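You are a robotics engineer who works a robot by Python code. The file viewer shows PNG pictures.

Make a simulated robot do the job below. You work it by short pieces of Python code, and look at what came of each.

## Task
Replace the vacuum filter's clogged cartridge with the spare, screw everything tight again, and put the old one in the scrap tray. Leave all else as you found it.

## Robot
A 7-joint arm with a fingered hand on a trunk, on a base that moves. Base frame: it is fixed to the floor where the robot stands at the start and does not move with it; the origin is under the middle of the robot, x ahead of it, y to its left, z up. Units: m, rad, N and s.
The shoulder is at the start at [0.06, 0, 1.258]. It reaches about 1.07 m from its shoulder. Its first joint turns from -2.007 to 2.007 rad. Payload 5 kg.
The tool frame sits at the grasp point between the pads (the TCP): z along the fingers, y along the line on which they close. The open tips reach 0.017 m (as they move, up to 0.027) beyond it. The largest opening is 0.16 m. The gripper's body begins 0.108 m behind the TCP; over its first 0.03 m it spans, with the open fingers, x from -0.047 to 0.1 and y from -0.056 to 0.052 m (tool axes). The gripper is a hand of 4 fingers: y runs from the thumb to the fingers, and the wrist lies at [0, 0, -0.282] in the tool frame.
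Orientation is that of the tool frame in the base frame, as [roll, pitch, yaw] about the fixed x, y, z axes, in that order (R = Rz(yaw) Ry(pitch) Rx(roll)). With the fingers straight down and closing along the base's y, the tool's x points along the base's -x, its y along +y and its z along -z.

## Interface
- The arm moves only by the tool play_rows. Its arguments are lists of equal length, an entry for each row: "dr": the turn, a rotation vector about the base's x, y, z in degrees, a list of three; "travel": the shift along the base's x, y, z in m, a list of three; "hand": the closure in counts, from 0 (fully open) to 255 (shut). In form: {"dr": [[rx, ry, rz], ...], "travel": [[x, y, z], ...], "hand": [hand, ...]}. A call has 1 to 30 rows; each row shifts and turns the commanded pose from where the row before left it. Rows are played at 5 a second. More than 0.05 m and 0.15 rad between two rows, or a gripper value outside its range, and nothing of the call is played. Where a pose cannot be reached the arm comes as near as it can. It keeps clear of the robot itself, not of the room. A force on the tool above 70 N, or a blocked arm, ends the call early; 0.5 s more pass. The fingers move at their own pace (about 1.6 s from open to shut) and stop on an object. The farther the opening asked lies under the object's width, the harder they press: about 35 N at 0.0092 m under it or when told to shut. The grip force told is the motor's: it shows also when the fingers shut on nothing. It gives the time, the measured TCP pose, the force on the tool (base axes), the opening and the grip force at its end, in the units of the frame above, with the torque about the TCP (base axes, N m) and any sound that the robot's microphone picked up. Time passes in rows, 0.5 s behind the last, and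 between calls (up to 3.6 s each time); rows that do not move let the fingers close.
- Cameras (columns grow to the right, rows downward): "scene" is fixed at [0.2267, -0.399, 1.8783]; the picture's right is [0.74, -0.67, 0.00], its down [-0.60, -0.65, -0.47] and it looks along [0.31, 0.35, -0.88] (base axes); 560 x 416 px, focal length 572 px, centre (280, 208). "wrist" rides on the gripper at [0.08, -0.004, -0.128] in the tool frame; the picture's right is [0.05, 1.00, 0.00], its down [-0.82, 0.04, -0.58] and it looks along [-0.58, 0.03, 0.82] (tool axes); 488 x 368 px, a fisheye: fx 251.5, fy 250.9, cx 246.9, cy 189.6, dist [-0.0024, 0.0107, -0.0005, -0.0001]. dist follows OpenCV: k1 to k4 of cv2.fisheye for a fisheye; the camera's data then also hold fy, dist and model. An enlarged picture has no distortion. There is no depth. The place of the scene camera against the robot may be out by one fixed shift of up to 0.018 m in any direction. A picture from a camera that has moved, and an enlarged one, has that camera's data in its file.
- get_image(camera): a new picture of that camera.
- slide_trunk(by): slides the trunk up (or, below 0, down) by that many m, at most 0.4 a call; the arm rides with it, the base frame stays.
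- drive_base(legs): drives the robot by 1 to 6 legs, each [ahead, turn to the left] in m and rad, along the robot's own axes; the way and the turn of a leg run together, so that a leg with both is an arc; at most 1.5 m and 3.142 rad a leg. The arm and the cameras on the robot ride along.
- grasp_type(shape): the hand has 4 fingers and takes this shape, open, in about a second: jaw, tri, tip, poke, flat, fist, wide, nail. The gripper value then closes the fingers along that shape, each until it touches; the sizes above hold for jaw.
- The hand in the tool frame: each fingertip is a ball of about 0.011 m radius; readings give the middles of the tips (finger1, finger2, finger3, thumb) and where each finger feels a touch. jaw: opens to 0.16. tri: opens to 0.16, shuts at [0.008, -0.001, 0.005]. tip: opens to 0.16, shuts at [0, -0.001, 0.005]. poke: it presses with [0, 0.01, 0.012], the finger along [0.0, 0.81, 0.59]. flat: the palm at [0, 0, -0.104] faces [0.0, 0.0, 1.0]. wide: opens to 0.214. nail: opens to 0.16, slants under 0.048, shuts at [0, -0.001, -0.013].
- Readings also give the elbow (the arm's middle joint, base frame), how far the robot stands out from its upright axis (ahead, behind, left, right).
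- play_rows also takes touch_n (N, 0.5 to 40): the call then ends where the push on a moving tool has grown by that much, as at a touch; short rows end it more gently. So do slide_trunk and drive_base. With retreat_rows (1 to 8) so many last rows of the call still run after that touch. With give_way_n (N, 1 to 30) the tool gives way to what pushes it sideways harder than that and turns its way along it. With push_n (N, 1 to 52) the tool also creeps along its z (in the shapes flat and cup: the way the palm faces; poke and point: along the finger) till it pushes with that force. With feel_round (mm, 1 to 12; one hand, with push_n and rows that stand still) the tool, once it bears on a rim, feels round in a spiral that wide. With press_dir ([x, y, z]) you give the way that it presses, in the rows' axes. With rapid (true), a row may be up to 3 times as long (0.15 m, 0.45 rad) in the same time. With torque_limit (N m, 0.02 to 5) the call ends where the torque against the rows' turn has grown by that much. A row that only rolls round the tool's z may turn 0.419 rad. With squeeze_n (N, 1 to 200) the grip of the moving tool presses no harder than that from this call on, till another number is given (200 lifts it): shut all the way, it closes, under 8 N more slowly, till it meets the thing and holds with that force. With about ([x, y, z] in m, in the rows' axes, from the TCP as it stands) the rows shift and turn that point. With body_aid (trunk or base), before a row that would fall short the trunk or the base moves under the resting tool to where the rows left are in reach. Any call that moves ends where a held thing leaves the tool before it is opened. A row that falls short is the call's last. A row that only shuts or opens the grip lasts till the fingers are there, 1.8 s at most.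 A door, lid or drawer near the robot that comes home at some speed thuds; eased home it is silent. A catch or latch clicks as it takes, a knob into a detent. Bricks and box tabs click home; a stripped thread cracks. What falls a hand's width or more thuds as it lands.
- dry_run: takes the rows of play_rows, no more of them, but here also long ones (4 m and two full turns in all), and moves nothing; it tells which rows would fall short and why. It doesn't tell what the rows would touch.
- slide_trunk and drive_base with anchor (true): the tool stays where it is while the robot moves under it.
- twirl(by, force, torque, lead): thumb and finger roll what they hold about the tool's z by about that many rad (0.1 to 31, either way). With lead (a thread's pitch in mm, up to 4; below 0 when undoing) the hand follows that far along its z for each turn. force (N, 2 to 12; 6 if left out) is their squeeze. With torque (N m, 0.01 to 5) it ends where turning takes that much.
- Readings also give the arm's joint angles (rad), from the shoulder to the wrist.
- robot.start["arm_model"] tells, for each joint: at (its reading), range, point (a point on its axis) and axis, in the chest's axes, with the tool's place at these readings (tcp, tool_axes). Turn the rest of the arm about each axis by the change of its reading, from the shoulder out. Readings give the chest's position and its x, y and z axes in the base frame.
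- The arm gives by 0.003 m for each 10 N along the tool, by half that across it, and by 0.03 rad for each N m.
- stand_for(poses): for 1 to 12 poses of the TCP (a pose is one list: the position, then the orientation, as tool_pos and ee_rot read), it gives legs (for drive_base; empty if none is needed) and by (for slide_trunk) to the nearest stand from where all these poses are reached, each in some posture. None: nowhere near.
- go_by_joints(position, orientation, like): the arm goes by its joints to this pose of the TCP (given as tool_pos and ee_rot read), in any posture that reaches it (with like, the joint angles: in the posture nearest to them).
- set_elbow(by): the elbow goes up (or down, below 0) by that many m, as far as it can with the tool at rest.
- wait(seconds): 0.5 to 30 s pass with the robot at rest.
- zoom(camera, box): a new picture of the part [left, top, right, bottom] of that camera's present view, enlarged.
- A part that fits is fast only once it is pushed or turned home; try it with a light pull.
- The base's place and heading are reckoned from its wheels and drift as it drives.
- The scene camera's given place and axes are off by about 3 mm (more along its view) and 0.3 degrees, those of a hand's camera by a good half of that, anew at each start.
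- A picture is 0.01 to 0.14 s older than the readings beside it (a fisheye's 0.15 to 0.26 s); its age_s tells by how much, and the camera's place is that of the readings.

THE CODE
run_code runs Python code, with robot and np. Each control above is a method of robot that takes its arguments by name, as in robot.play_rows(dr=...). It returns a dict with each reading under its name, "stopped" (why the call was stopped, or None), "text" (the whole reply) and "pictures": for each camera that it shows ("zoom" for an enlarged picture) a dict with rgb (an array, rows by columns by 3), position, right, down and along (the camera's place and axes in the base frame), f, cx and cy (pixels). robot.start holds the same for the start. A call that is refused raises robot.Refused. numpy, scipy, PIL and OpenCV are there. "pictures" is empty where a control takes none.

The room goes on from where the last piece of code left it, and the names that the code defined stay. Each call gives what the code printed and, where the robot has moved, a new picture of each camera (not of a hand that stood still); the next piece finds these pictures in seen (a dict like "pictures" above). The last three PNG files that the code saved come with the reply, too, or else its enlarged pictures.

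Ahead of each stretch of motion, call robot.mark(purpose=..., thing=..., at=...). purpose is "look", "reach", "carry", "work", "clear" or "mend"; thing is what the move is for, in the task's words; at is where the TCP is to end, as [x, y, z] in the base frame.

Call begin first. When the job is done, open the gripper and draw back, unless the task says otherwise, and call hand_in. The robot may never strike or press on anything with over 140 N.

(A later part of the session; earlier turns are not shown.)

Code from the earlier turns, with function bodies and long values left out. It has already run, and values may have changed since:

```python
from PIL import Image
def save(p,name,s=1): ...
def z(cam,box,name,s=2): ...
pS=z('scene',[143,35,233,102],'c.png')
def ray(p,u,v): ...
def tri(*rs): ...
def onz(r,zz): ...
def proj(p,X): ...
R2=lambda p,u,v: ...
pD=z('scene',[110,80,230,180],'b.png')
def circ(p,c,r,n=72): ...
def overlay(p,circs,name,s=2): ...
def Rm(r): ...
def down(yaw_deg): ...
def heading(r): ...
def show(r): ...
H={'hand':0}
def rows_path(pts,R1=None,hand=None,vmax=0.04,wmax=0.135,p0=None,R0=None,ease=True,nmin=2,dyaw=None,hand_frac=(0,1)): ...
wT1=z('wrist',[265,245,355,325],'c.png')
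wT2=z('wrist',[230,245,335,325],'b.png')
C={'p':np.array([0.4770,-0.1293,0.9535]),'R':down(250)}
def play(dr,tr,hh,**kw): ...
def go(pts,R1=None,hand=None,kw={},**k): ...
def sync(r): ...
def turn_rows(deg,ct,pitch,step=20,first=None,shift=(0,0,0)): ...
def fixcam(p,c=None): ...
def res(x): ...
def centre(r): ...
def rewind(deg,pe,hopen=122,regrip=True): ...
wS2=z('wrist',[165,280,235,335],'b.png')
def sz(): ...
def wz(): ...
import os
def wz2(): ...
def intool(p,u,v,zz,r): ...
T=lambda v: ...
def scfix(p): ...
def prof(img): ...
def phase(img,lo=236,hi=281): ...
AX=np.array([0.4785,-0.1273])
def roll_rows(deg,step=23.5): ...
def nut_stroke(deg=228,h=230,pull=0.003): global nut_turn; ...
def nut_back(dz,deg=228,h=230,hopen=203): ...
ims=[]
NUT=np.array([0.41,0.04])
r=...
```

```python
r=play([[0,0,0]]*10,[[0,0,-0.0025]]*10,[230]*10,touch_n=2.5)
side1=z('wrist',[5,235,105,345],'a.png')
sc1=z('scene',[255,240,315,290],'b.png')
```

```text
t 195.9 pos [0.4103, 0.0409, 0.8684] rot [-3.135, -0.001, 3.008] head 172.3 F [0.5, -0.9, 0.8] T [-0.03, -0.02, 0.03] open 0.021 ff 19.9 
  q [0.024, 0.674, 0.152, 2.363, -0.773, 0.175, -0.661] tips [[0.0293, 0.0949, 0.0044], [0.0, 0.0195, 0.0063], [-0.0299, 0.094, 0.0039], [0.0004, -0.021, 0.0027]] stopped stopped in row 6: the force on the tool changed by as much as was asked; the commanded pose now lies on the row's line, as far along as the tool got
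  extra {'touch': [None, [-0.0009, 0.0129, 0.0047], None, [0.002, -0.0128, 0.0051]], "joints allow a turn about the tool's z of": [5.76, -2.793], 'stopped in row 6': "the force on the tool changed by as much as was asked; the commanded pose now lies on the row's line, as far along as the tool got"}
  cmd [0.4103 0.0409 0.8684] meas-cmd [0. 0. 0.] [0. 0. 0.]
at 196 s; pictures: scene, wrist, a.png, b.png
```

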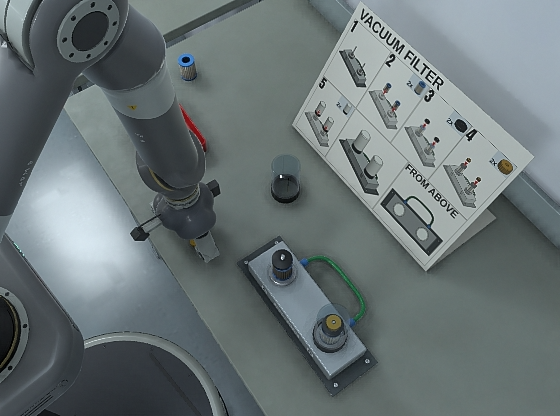

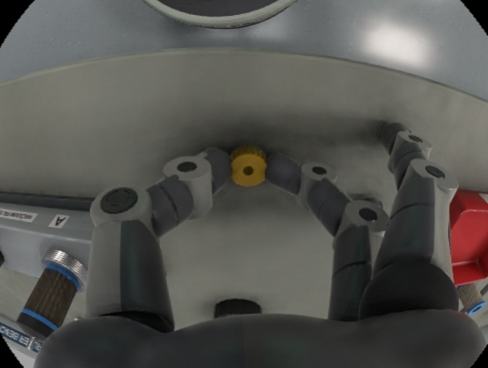

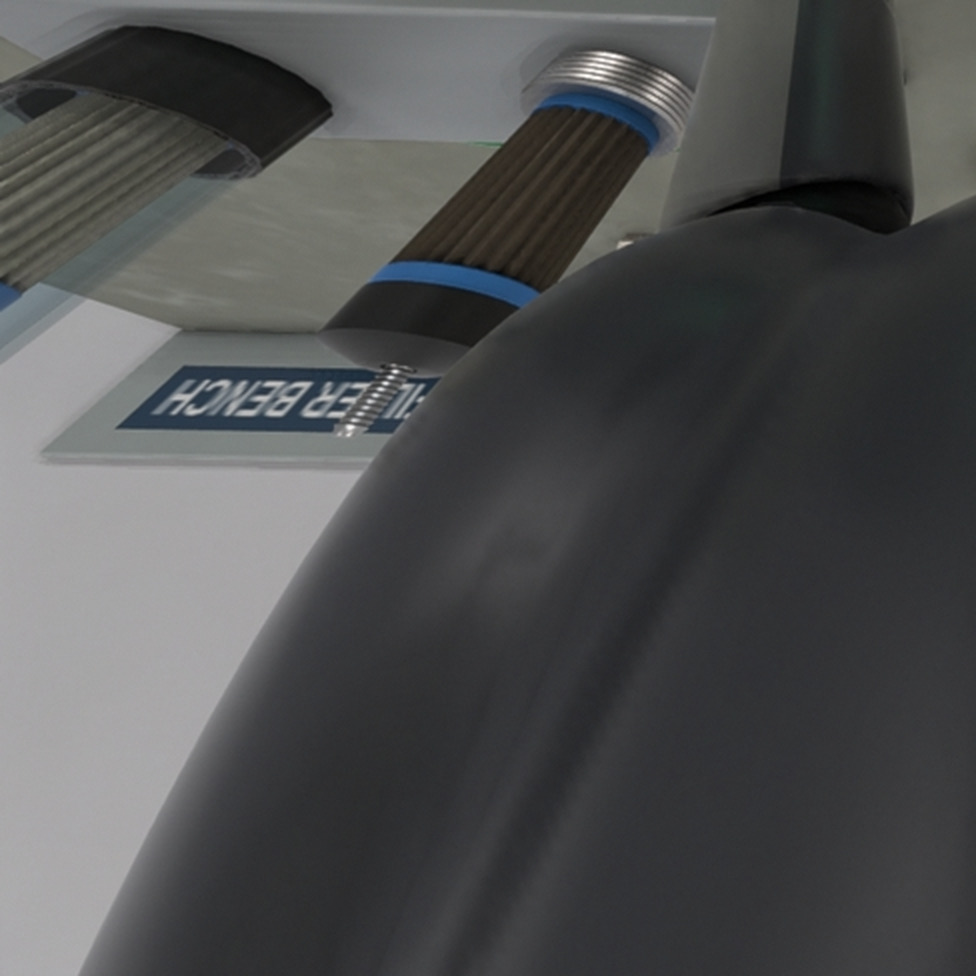

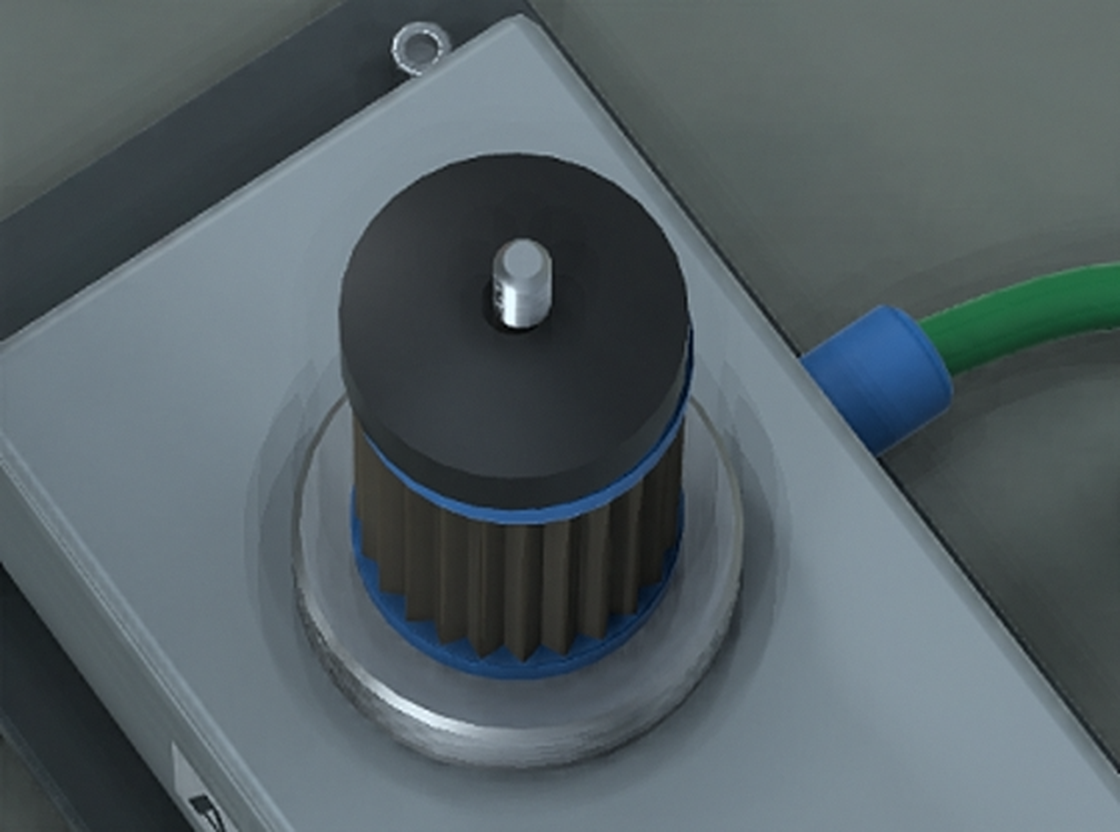

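```python
nut_set=np.array(r['tool_pos']);C['p']=np.array([0.41,0.04,0.8675]);C['R']=down(172)
robot.mark(purpose='clear',thing='brass nut',at=[*NUT,0.93])
r=play([[0,0,0]],[[0,0,0]],[195])
nut_tab=z('wrist',[190,110,310,230],'b.png');nut_tab_r=r
robot.mark(purpose='reach',thing='black cap',at=[*AX,0.965])
r=go([[*NUT,0.94],[0.44,-0.02,1.012],[*AX,1.012],[*AX,0.9655]],hand=165,vmax=0.032,hand_frac=(0.2,0.7))
pc1=z('wrist',[190,110,310,230],'a.png')
```

```text
t 197.4 pos [0.4097, 0.0396, 0.8681] rot [-3.136, -0.001, 3.007] head 172.3 F [0.2, 0.1, -0.2] T [-0.03, -0.01, -0.02] open 0.0345 ff 0.1 
  q [0.028, 0.672, 0.152, 2.365, -0.773, 0.173, -0.663] tips [[0.0303, 0.1197, -0.0112], [-0.0001, 0.0231, 0.005], [-0.0292, 0.1205, -0.0111], [0.0001, -0.027, 0.0033]] stopped None
  extra {'mean force': [-0.2, -0.18, 0.87], 'touch': [None, [-0.0007, 0.0117, 0.0061], None, None], "joints allow a turn about the tool's z of": [5.76, -2.793]}
  cmd [0.41   0.04   0.8675] meas-cmd [-0.0003 -0.0004  0.0006] [-0.3096  0.1006  0.2886]
12 rows
t 200.5 pos [0.4794, -0.1259, 0.9664] rot [-3.14, -0.004, 3.009] head 172.4 F [0.4, 0.2, 1.4] T [0.02, 0.01, 0.0] open 0.0551 ff 0.0 
  q [0.7, 0.546, 0.463, 2.155, -0.632, 0.627, -1.484] tips [[0.0301, 0.1216, -0.0131], [-0.0002, 0.039, 0.0064], [-0.0303, 0.1238, -0.0152], [0.0002, -0.0404, 0.0051]] stopped None
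  extra {"joints allow a turn about the tool's z of": [6.283, -1.745]}
  cmd [ 0.4785 -0.1273  0.9655] meas-cmd [0.0009 0.0014 0.0009] [-0.0593  0.2394  0.4032]
at 201 s; pictures: scene, wrist, b.png, a.png
```

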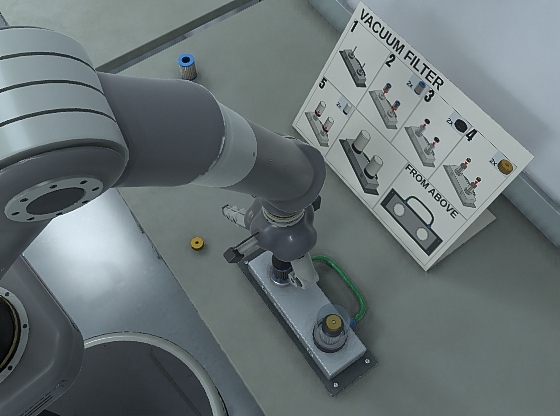

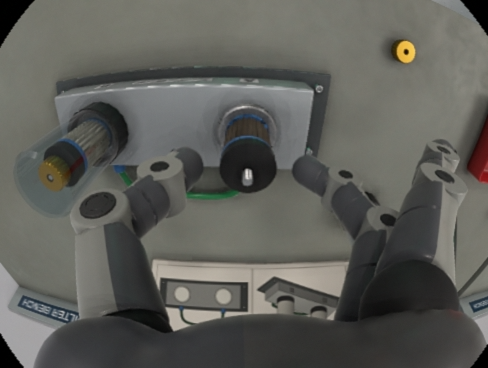

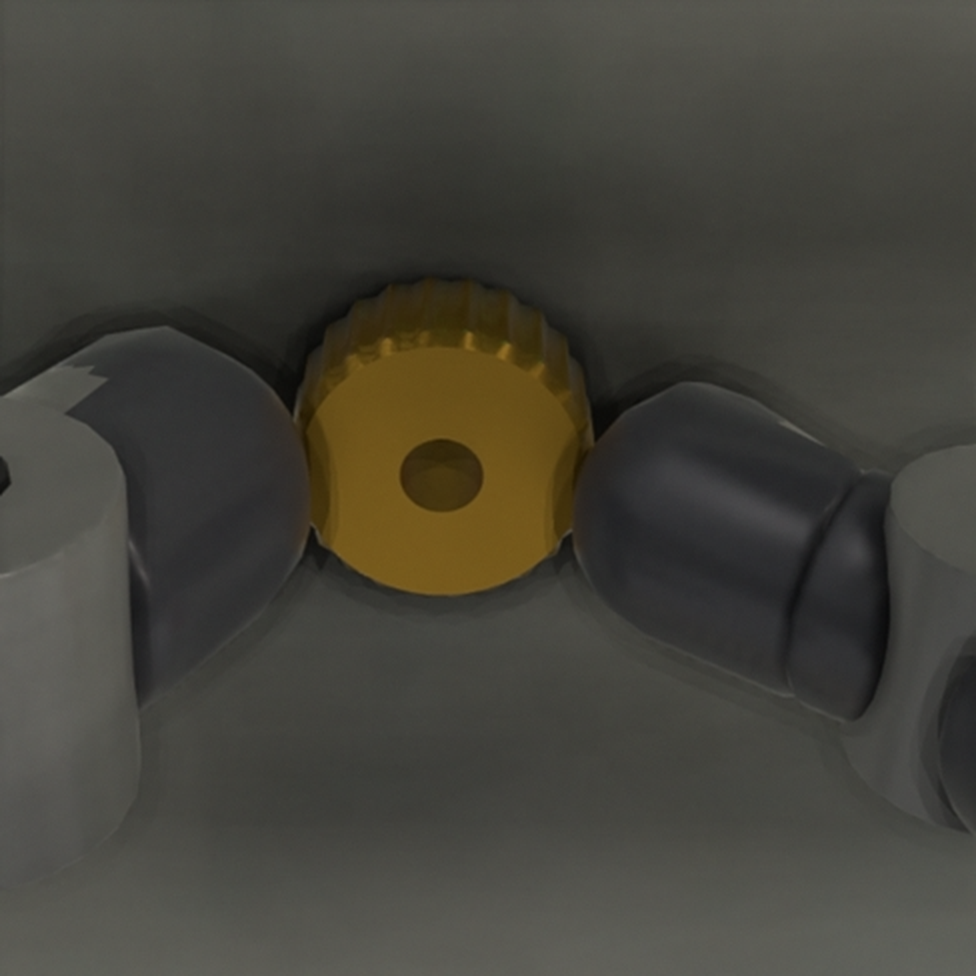

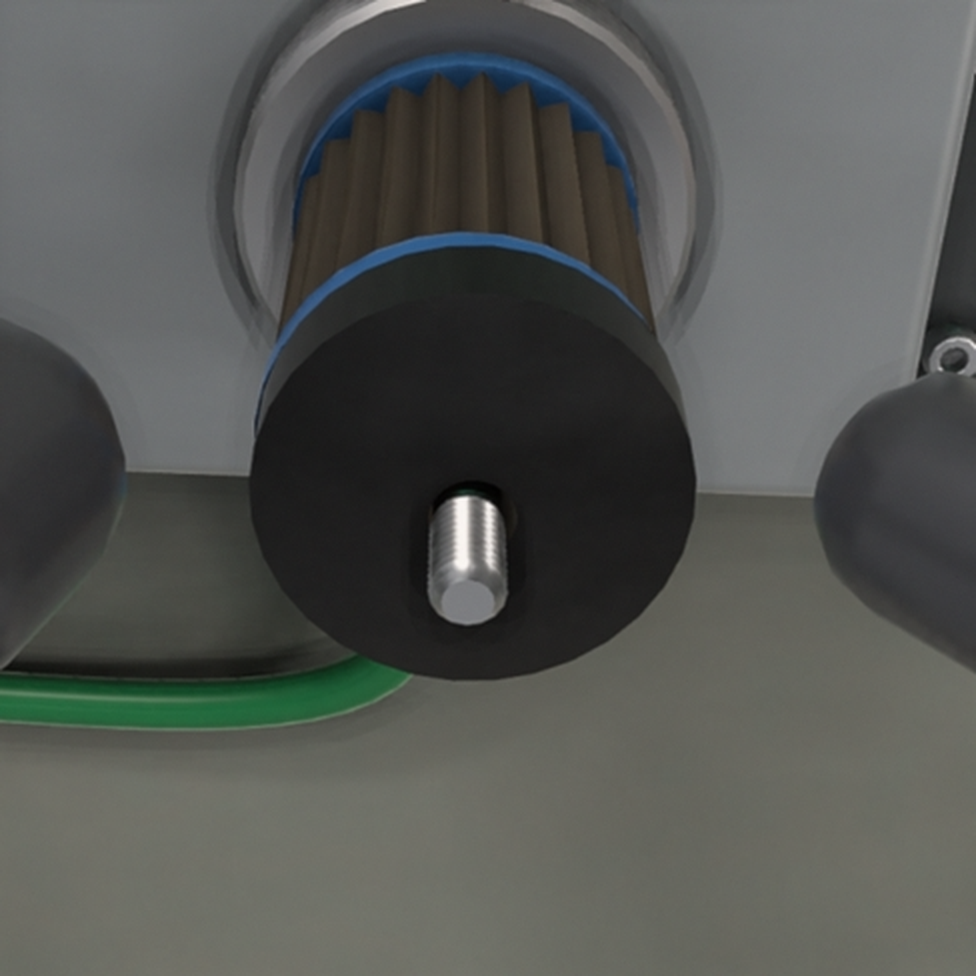

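```python
X,t=intool(pc1,473,487,0.961,r);print(X,t,'rod',intool(pc1,467,603,0.975,r))
pnut=z('wrist',[375,25,435,80],'b.png');pnut_s=z('scene',[180,228,215,258],'c.png')
d=C['R'].apply([t[0],0,0]);d[2]=-0.0018
r=play([[0,0,0]]*5,[d]+[[0,0,0]]*4,[180]+[255]*4,squeeze_n=9)
pc2=z('wrist',[190,110,310,230],'a.png')
```

```text
[ 0.4768 -0.1251  0.961 ] [0.0027 0.0005 0.0054] rod (array([ 0.4786, -0.1257,  0.975 ]), array([ 0.0009,  0.    , -0.0086]))
t 202.8 pos [0.4763, -0.1266, 0.9655] rot [-3.139, -0.004, 3.008] head 172.3 F [-0.1, -0.8, -0.2] T [0.0, -0.01, 0.03] open 0.0309 ff 9.1 
  q [0.698, 0.545, 0.459, 2.164, -0.632, 0.616, -1.477] tips [[0.0304, 0.1047, 0.0001], [-0.0003, 0.0258, 0.005], [-0.0298, 0.1079, -0.0026], [0.0, -0.0273, 0.0033]] stopped None
  extra {'mean force': [-0.09, -0.18, 0.08], 'touch': [None, [-0.0005, 0.0175, 0.006], None, [-0.0017, -0.017, 0.0039]], "joints allow a turn about the tool's z of": [6.283, -1.92]}
  cmd [ 0.4758 -0.1269  0.9637] meas-cmd [0.0005 0.0003 0.0018] [-0.116   0.2473  0.346 ]
at 203 s; pictures: scene, wrist, b.png, c.png, a.png
```

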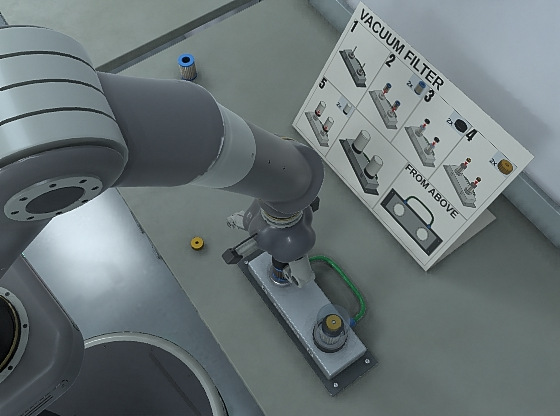

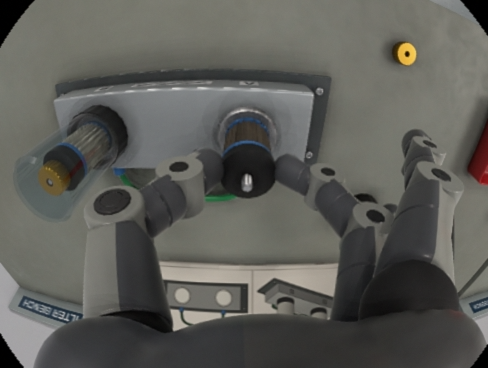

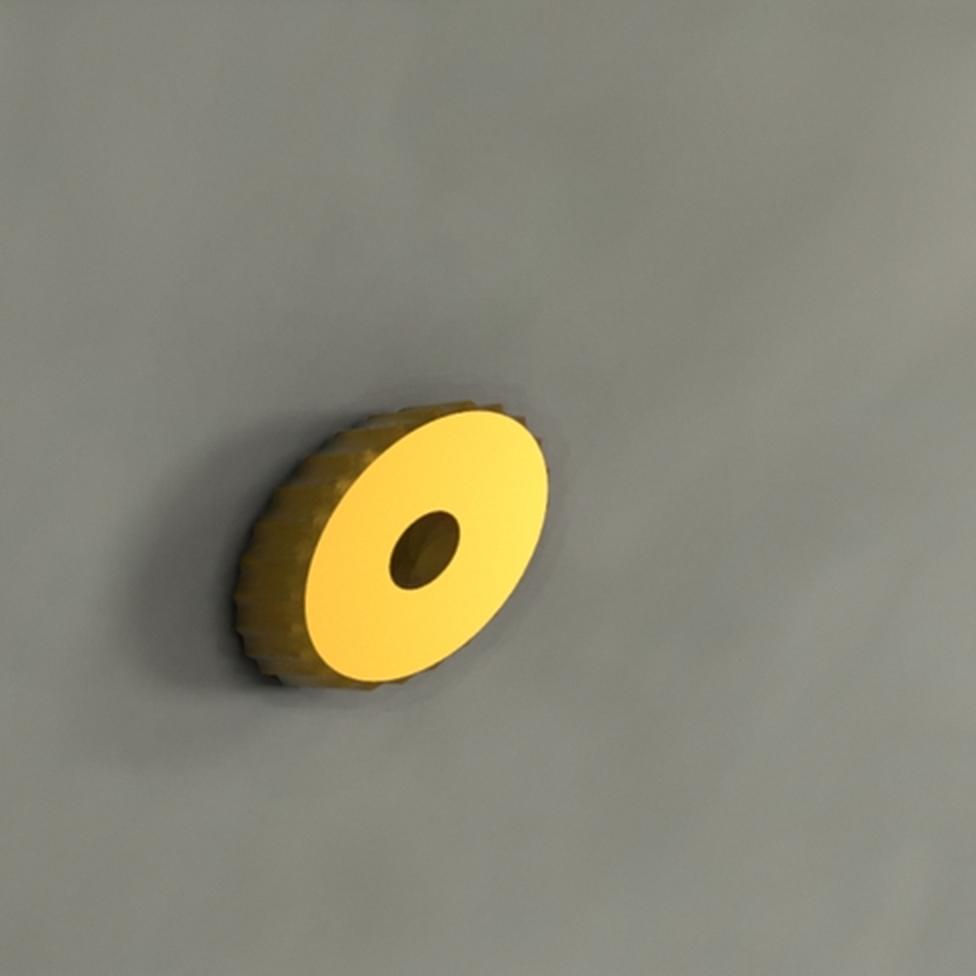

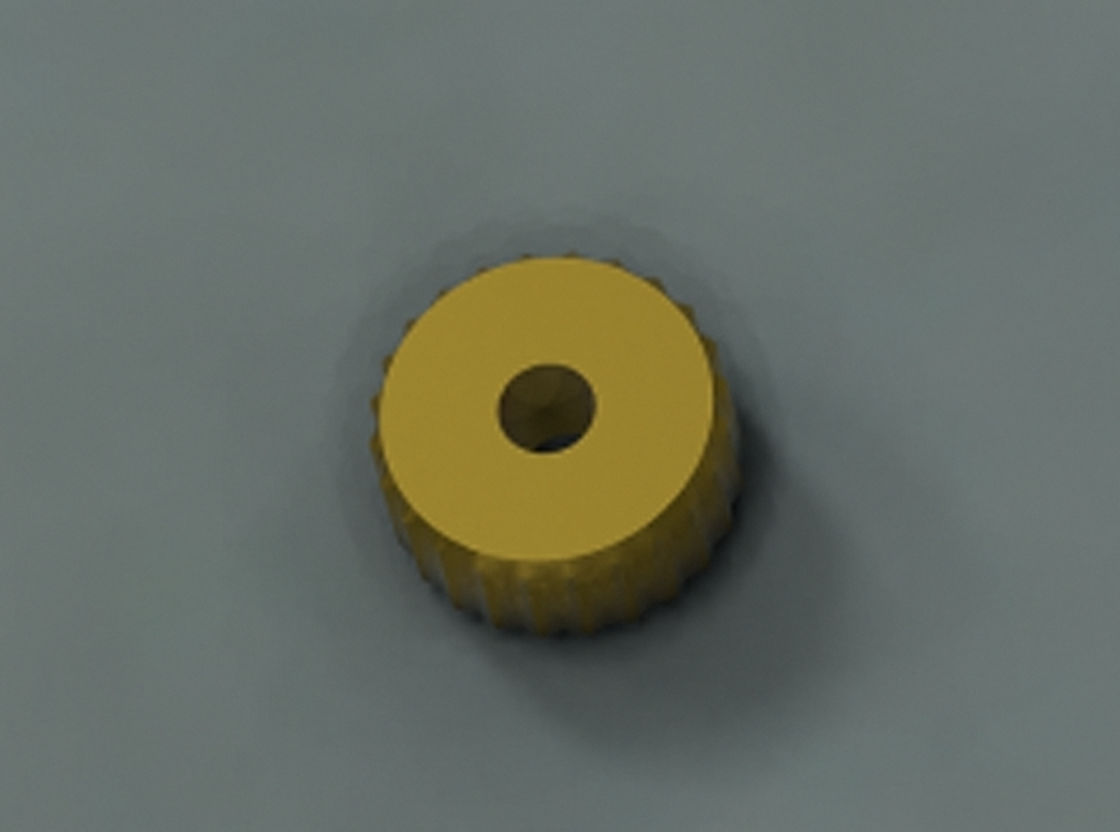

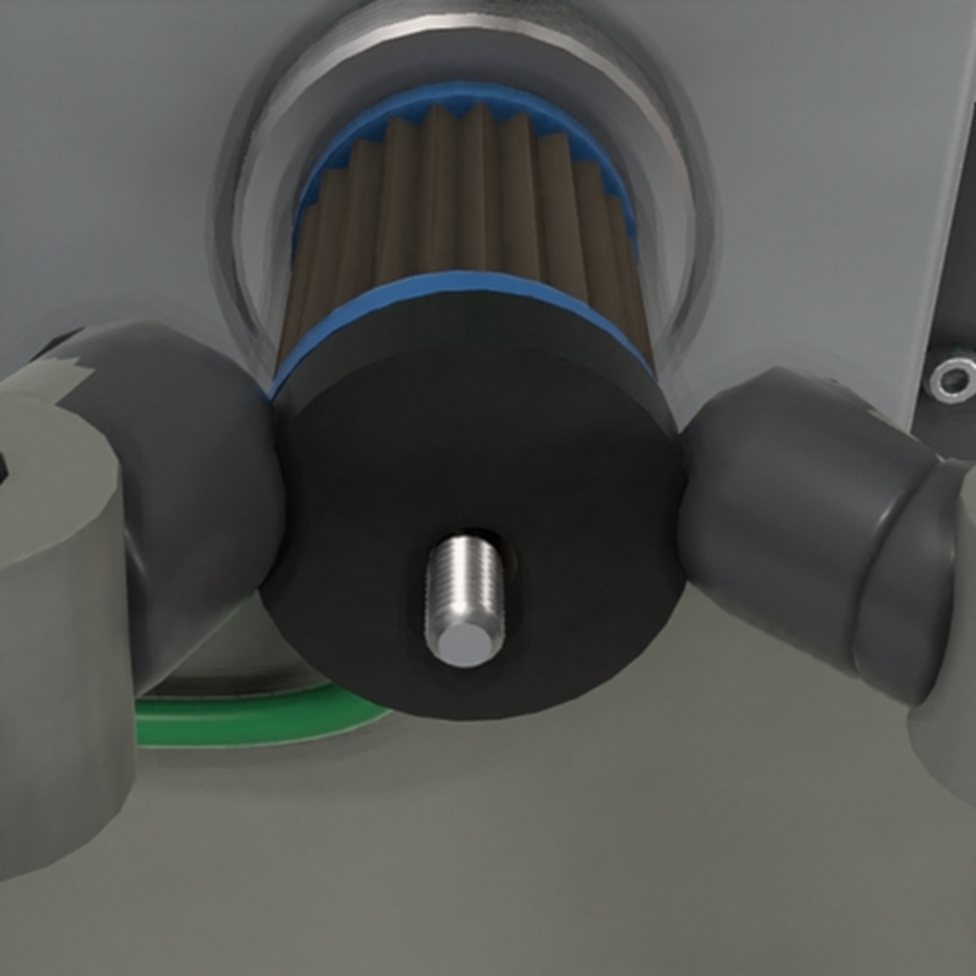

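```python
cap_off=dict(p=np.array(r['tool_pos']),cmd=C['p'].copy(),img=pc2)
print('nut',tri(R2(fixcam(pnut),424,550),R2(scfix(pnut_s),547,408)),onz(R2(fixcam(pnut),424,550),0.862),onz(R2(scfix(pnut_s),547,408),0.862),intool(nut_tab,442,475,0.862,nut_tab_r))
robot.mark(purpose='carry',thing='black cap (set aside)',at=[0.408,0.038,0.875])
r=play([[0,0,0]]*8,[[0.0003,0,0.005]]*2+[[0,0,0.005]]*6,[255]*8,touch_n=5)
pc3=z('wrist',[190,90,310,210],'a.png');pc3s=z('scene',[255,235,315,285],'b.png')
```

```text
nut (array([0.4082, 0.0413, 0.8569]), [0.0001, 0.0001]) [0.408  0.0379 0.862 ] [0.4071 0.039  0.862 ] (array([0.4063, 0.0396, 0.862 ]), array([ 0.0034, -0.0005,  0.0061]))
t 204.8 pos [0.477, -0.1262, 1.0038] rot [-3.139, -0.004, 3.008] head 172.3 F [-0.3, -0.5, 0.7] T [0.03, 0.01, 0.02] open 0.0309 ff 8.9 
  q [0.75, 0.459, 0.52, 2.164, -0.581, 0.71, -1.566] tips [[0.0301, 0.0947, 0.0046], [-0.0003, 0.0258, 0.005], [-0.0298, 0.0944, 0.0036], [0.0, -0.0273, 0.0033]] stopped None
  extra {'touch': [None, [0.0001, 0.0186, 0.006], None, [-0.0023, -0.017, 0.0039]], "joints allow a turn about the tool's z of": [6.283, -1.745]}
  cmd [ 0.4764 -0.1269  1.0037] meas-cmd [0.0006 0.0007 0.0001] [-0.116   0.2473  0.346 ]
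at 205 s; pictures: scene, wrist, a.png, b.png
```

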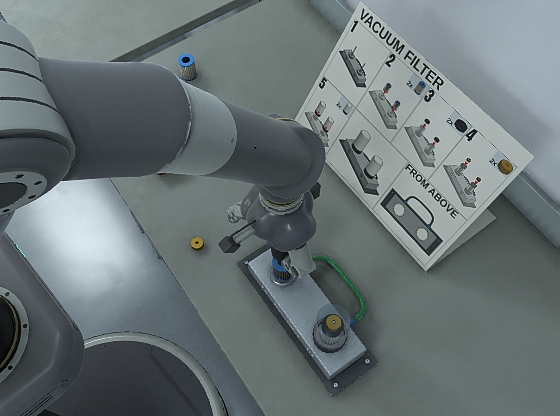

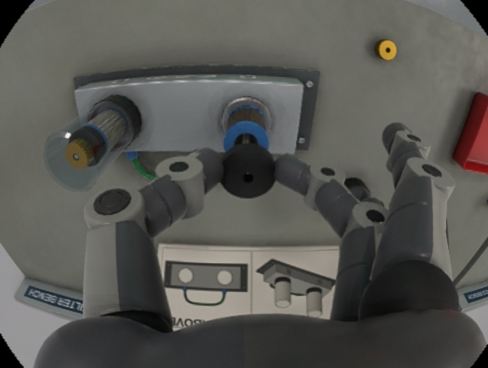

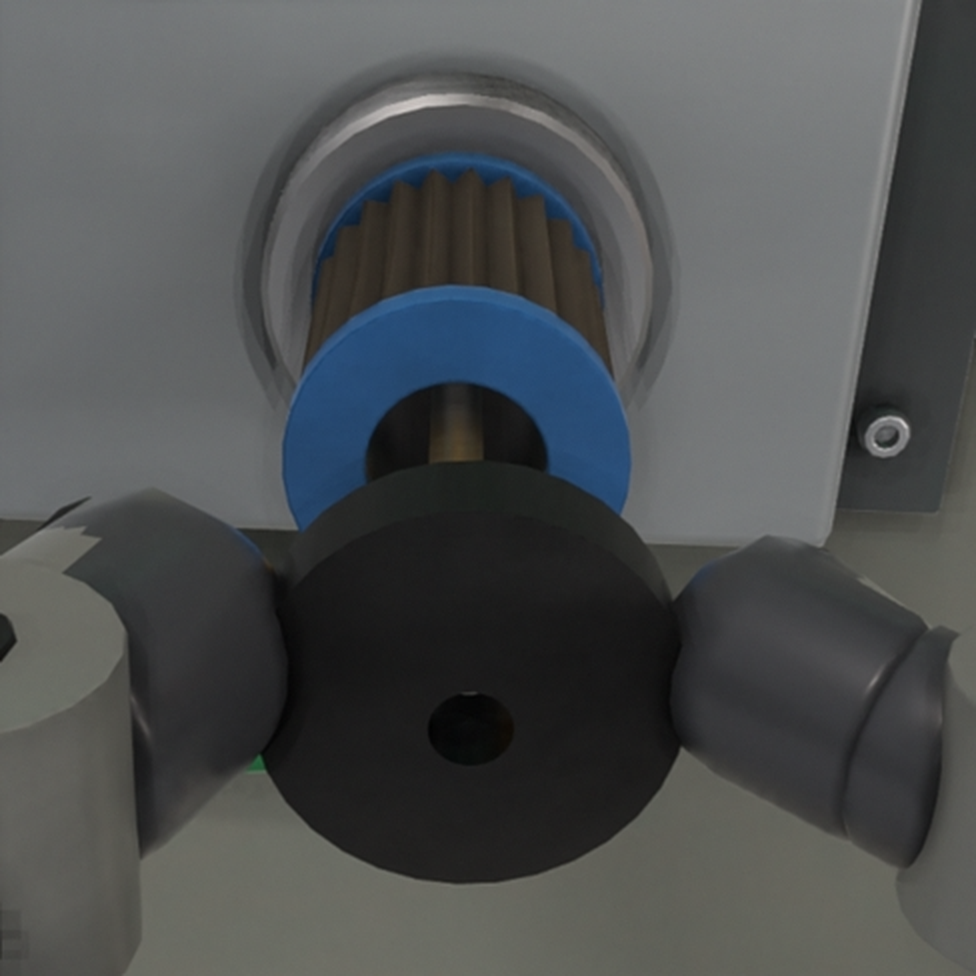

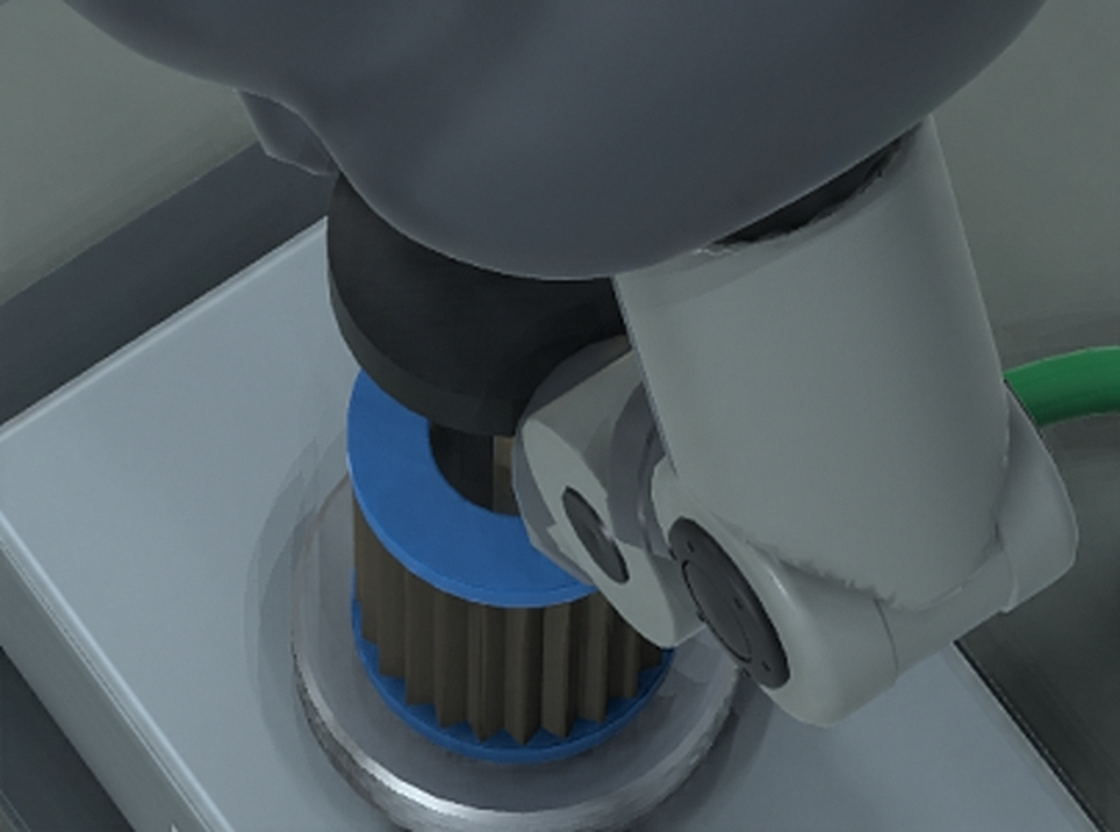

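```python
CAP=np.array([0.4058,0.0385])
r=go([[0.435,-0.02,0.995],[*CAP,0.935],[*CAP,0.886]],vmax=0.035)
pc4=z('wrist',[190,100,310,220],'a.png')
r=play([[0,0,0]]*8,[[0,0,-0.002]]*8,[255]*8,touch_n=2)
pc5=z('wrist',[190,110,310,230],'b.png')
```

```text
9 rows
t 207.1 pos [0.4062, 0.0403, 0.8883] rot [-3.139, -0.004, 3.008] head 172.3 F [-0.1, -0.1, -0.8] T [0.01, 0.04, -0.01] open 0.0309 ff 9.1 
  q [0.096, 0.616, 0.218, 2.389, -0.749, 0.229, -0.726] tips [[0.0301, 0.0947, 0.0046], [-0.0003, 0.0258, 0.005], [-0.0298, 0.0944, 0.0036], [0.0, -0.0273, 0.0033]] stopped None
  extra {'touch': [None, [0.0001, 0.0177, 0.0065], None, [-0.002, -0.0177, 0.0037]], "joints allow a turn about the tool's z of": [5.76, -2.618]}
  cmd [0.4058 0.0385 0.886 ] meas-cmd [0.0004 0.0018 0.0023] [-0.116   0.2473  0.346 ]
t 209.3 pos [0.4049, 0.0388, 0.8728] rot [-3.141, -0.004, 3.008] head 172.3 F [-0.4, -0.4, 0.8] T [0.02, 0.0, -0.01] open 0.0309 ff 9.2 
  q [0.044, 0.658, 0.162, 2.381, -0.757, 0.175, -0.686] tips [[0.0301, 0.0947, 0.0046], [-0.0003, 0.0258, 0.005], [-0.0298, 0.0944, 0.0036], [0.0, -0.0273, 0.0033]] stopped stopped in row 8: the force on the tool changed by as much as was asked; the commanded pose now lies on the row's line, as far along as the tool got
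  extra {'touch': [None, [0.0004, 0.0176, 0.0062], None, [-0.0022, -0.0167, 0.0037]], "joints allow a turn about the tool's z of": [5.76, -2.793], 'stopped in row 8': "the force on the tool changed by as much as was asked; the commanded pose now lies on the row's line, as far along as the tool got"}
  cmd [0.4049 0.0388 0.8728] meas-cmd [0. 0. 0.] [0. 0. 0.]
at 209 s; pictures: scene, wrist, a.png, b.png
```

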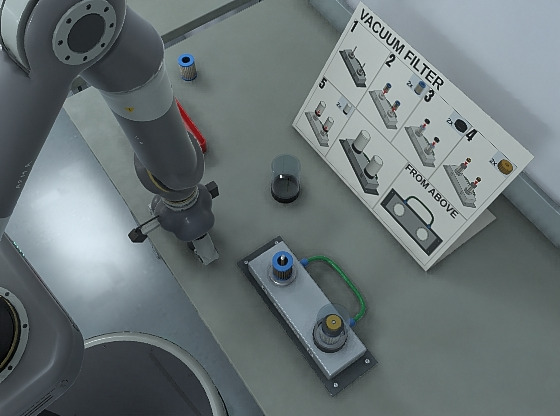

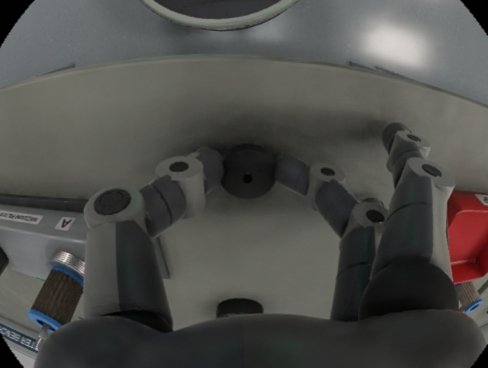

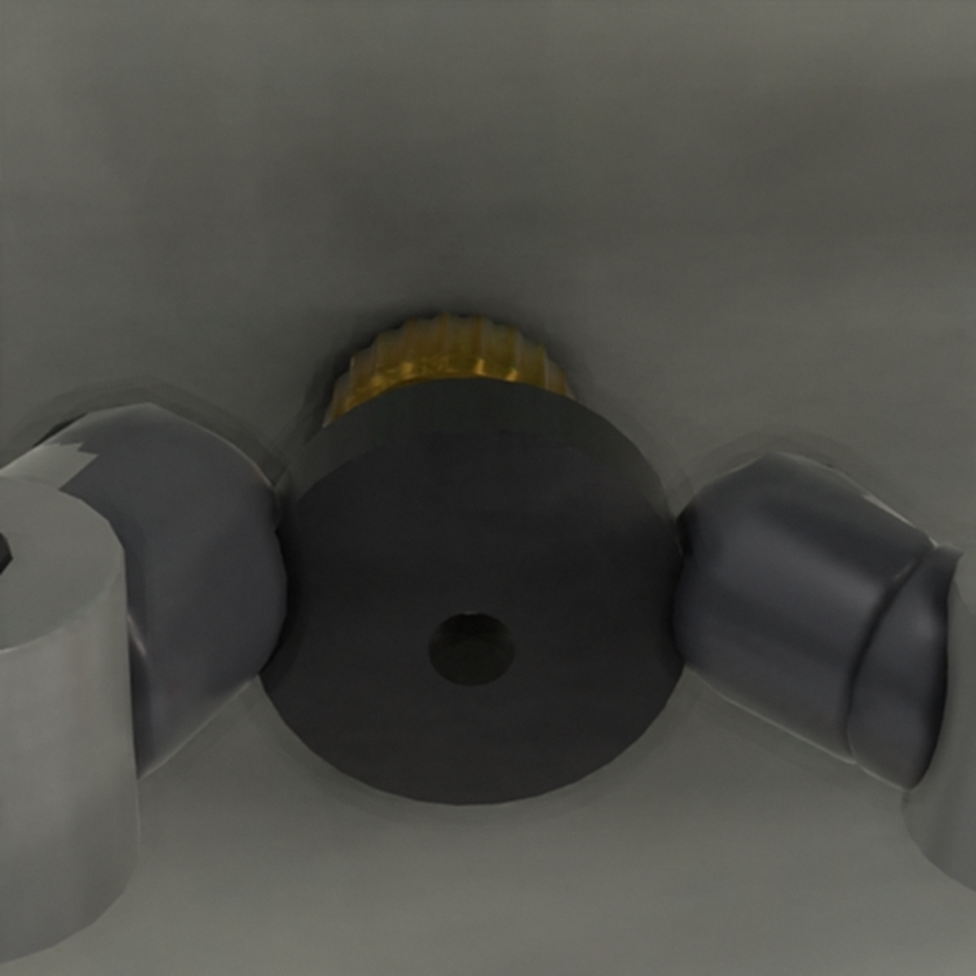

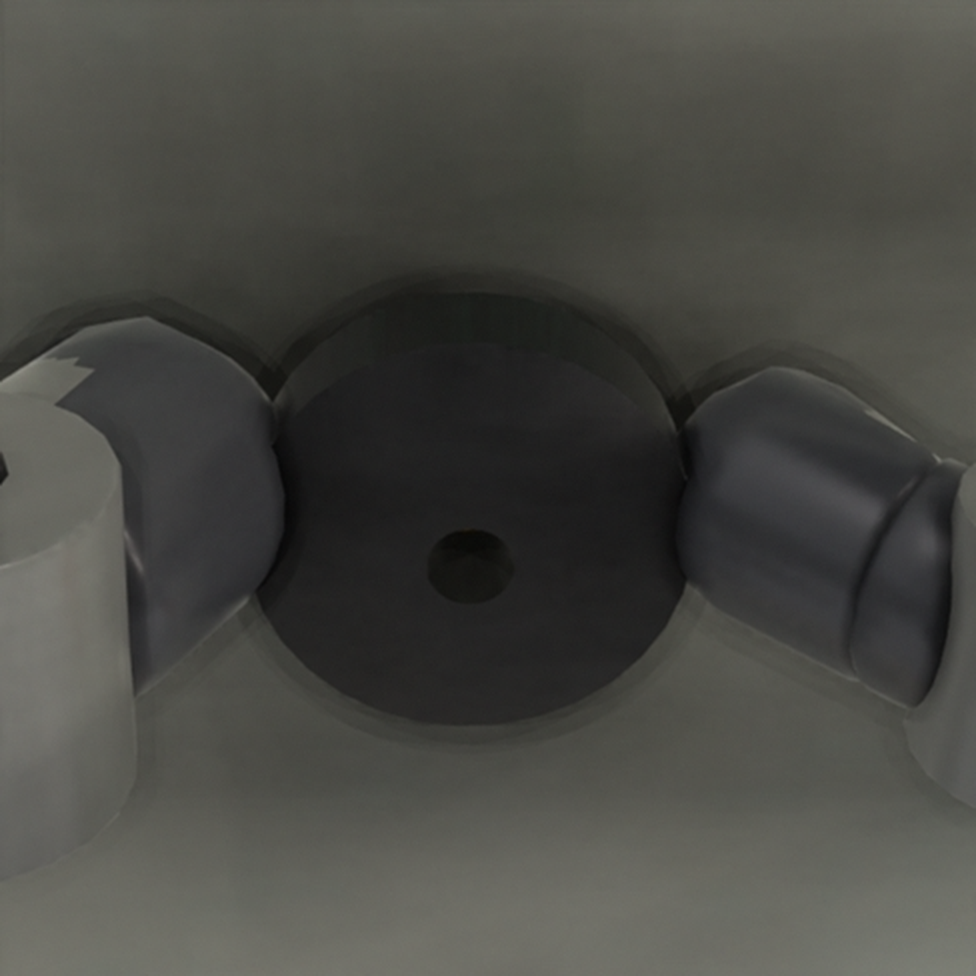

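```python
cap_set=np.array(r['tool_pos']);C['p']=np.array([*CAP,0.8712]);C['R']=down(172)
print('tray near-left',tri(R2(scfix(pD),445,728),R2(fixcam(wT1),655,290),R2(fixcam(wT2),835,312)))
print('tray near-right',tri(R2(scfix(pD),853,512),R2(fixcam(wT1),203,412),R2(fixcam(wT2),305,365)))
print('tray far',tri(R2(scfix(pD),150,275),R2(fixcam(wT2),805,695)),tri(R2(scfix(pD),540,82),R2(fixcam(wT1),405,705)))
print('spare',tri(R2(scfix(pS),535,308),R2(fixcam(wS2),444,557)),onz(R2(scfix(pS),535,308),0.901))
robot.mark(purpose='clear',thing='black cap',at=[*CAP,0.94])
r=play([[0,0,0]],[[0,0,0]],[165])
robot.mark(purpose='reach',thing='clogged cartridge',at=[*AX,0.951])
AXc=np.array([0.478,-0.1272])
r=go([[*CAP,0.945],[0.44,-0.02,1.012],[*AXc,1.012],[*AXc,0.950]],hand=165,vmax=0.034)
pk1=z('wrist',[190,110,310,230],'a.png');pcs=z('scene',[180,225,215,255],'b.png')
```

```text
tray near-left (array([0.4458, 0.2151, 0.8842]), [0.0002, 0.0005, 0.0004])
tray near-right (array([0.5585, 0.1977, 0.8843]), [0.0001, 0.0013, 0.0012])
tray far (array([0.4708, 0.3755, 0.8845]), [0.0005, 0.0005]) (array([0.5854, 0.3622, 0.8799]), [0.0007, 0.0007])
spare (array([0.6592, 0.3915, 0.8942]), [0.0018, 0.0018]) [0.658  0.3861 0.901 ]
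t 211.0 pos [0.4051, 0.0389, 0.8726] rot [-3.139, -0.004, 3.008] head 172.3 F [0.2, 0.5, 0.1] T [0.0, 0.04, -0.05] open 0.0562 ff 0.1 
  q [0.042, 0.658, 0.161, 2.379, -0.757, 0.173, -0.686] tips [[0.0304, 0.1247, -0.0138], [-0.0005, 0.038, 0.0056], [-0.0294, 0.123, -0.0132], [0.0004, -0.041, 0.0039]] stopped None
  extra {'mean force': [-0.03, -0.24, 0.43], "joints allow a turn about the tool's z of": [5.76, -2.793]}
  cmd [0.4058 0.0385 0.8712] meas-cmd [-0.0007  0.0004  0.0014] [-0.116   0.2473  0.346 ]
12 rows
t 213.9 pos [0.4787, -0.1255, 0.9516] rot [-3.141, -0.004, 3.008] head 172.3 F [0.3, 0.6, 0.0] T [0.0, 0.03, -0.01] open 0.0563 ff 0.1 
  q [0.672, 0.576, 0.433, 2.157, -0.642, 0.588, -1.449] tips [[0.0305, 0.1252, -0.0149], [-0.0005, 0.038, 0.0056], [-0.0294, 0.123, -0.0132], [0.0004, -0.041, 0.0039]] stopped None
  extra {"joints allow a turn about the tool's z of": [6.283, -1.92]}
  cmd [ 0.478  -0.1272  0.95  ] meas-cmd [0.0007 0.0017 0.0016] [-0.0024  0.2317  0.3458]
at 214 s; pictures: scene, wrist, a.png, b.png
```

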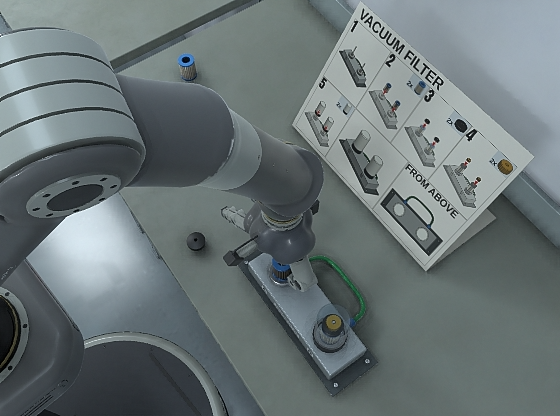

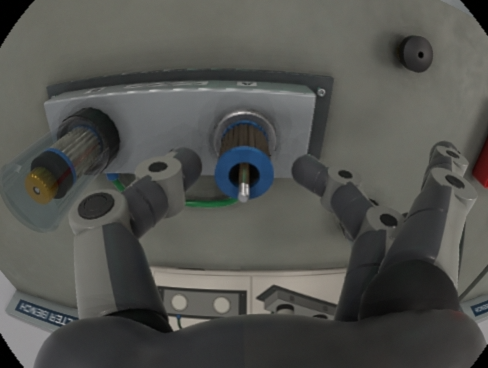

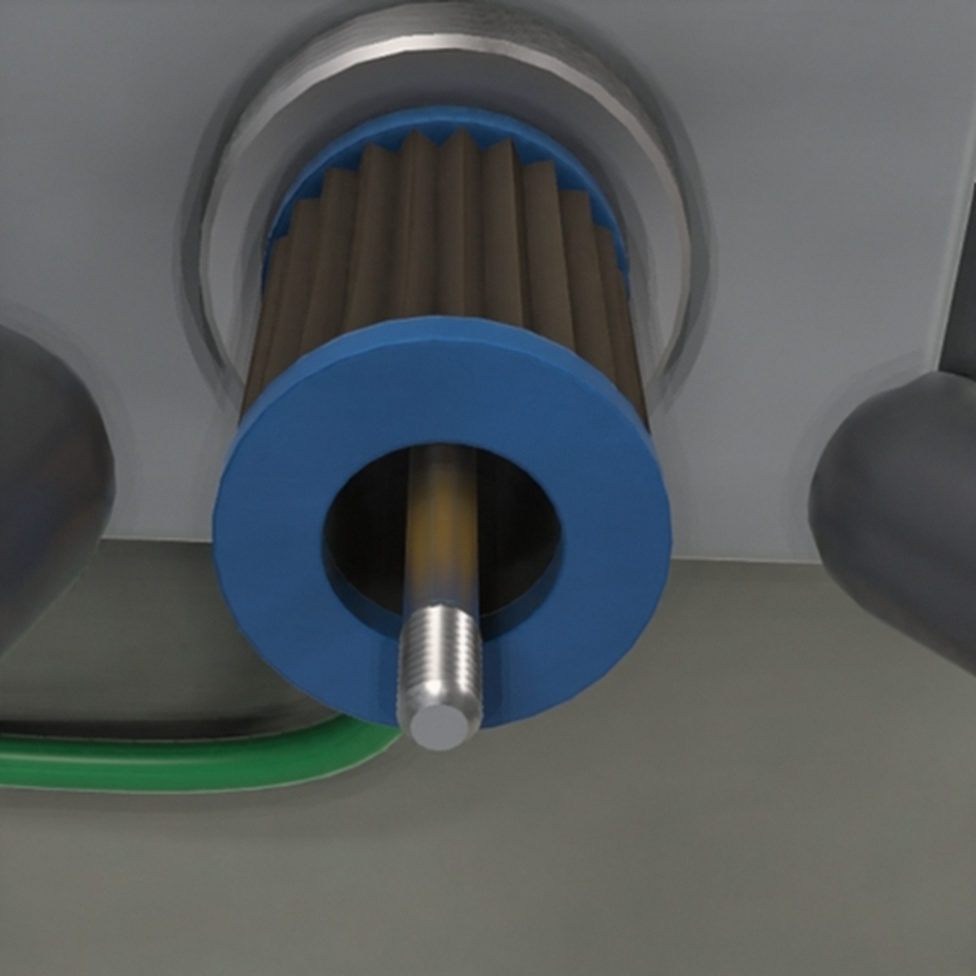

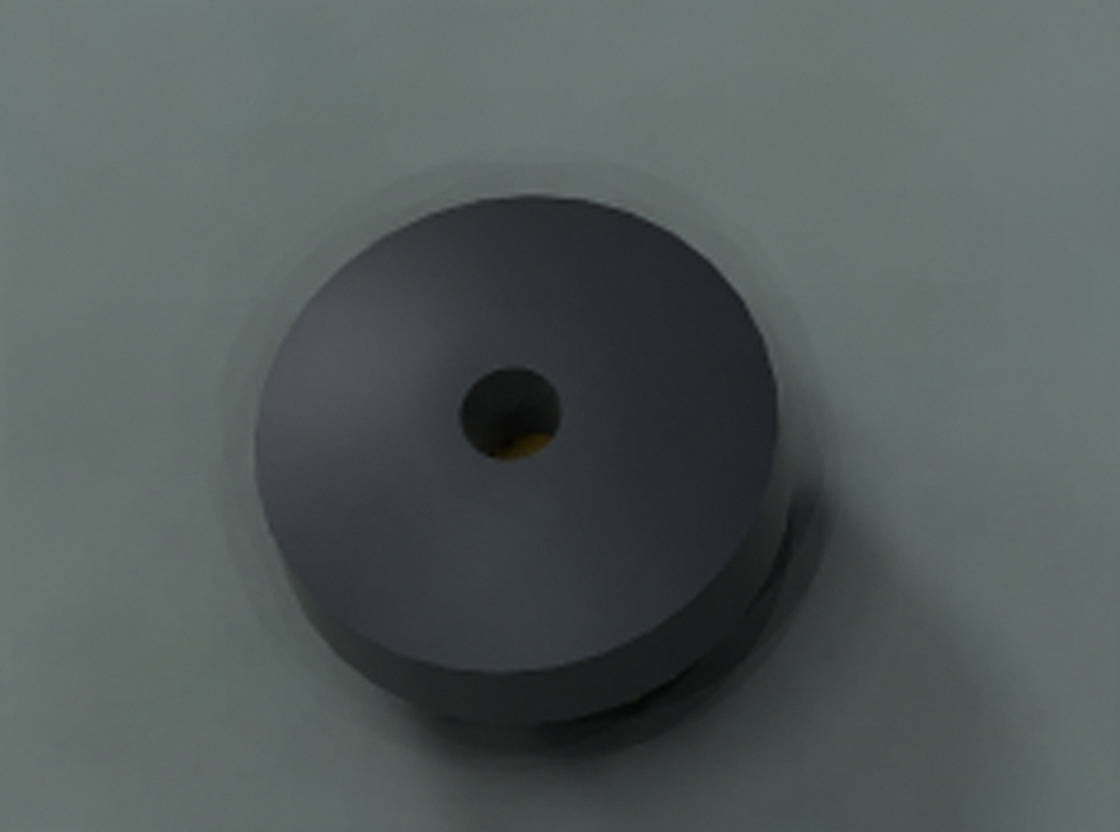

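```python
X,t=intool(pk1,442,533,0.953,r);print(X,t,'rod',intool(pk1,438,728,0.975,r))
d=C['R'].apply([t[0],t[1]+0.001,0]);d[2]=0
r=play([[0,0,0]]*4,[d]+[[0,0,0]]*3,[178]+[255]*3,squeeze_n=12)
pk2=z('wrist',[190,110,310,230],'b.png');cart_off=dict(p=np.array(r['tool_pos']),cmd=C['p'].copy(),img=pk2)
TRAY=np.array([0.509,0.262])
robot.mark(purpose='carry',thing='clogged cartridge (to the scrap tray)',at=[*TRAY,0.902])
if r['finger_force']>8:
    r=play([[0,0,0]]*3,[[0,0,0.004]]*3,[255]*3,touch_n=7)
    pk3=z('wrist',[190,90,310,210],'a.png')
```

```text
[ 0.4775 -0.1268  0.953 ] [ 0.001  -0.0014 -0.0014] rod (array([ 0.4797, -0.1271,  0.975 ]), array([-0.0011, -0.0014, -0.0234]))
t 216.4 pos [0.4781, -0.126, 0.9515] rot [-3.139, -0.004, 3.008] head 172.3 F [0.1, -0.2, -0.7] T [-0.02, -0.01, 0.02] open 0.0317 ff 11.6 
  q [0.674, 0.572, 0.433, 2.162, -0.642, 0.585, -1.45] tips [[0.0299, 0.1035, 0.0004], [-0.0001, 0.0256, 0.0066], [-0.0304, 0.108, -0.0014], [0.0004, -0.0282, 0.003]] stopped None
  extra {'mean force': [-0.34, 0.19, -0.34], 'touch': [None, [-0.0019, 0.0172, 0.0065], None, [-0.0019, -0.0177, 0.0035]], "joints allow a turn about the tool's z of": [6.283, -1.92]}
  cmd [ 0.477  -0.1275  0.95  ] meas-cmd [0.0011 0.0015 0.0015] [-0.116   0.2473  0.346 ]
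t 217.4 pos [0.4762, -0.1254, 0.9644] rot [-3.139, -0.004, 3.008] head 172.3 F [0.5, -0.9, 0.0] T [0.01, 0.0, 0.0] open 0.0318 ff 11.7 
  q [0.691, 0.548, 0.452, 2.162, -0.628, 0.613, -1.475] tips [[0.0299, 0.0948, 0.005], [-0.0001, 0.0256, 0.0066], [-0.03, 0.1028, 0.0021], [0.0004, -0.0282, 0.003]] stopped None
  extra {'touch': [None, [-0.0012, 0.0168, 0.0067], None, [-0.0022, -0.0184, 0.0041]], "joints allow a turn about the tool's z of": [6.283, -1.92]}
  cmd [ 0.477  -0.1275  0.962 ] meas-cmd [-0.0008  0.0021  0.0024] [-0.116   0.2473  0.346 ]
at 217 s; pictures: scene, wrist, b.png, a.png
```

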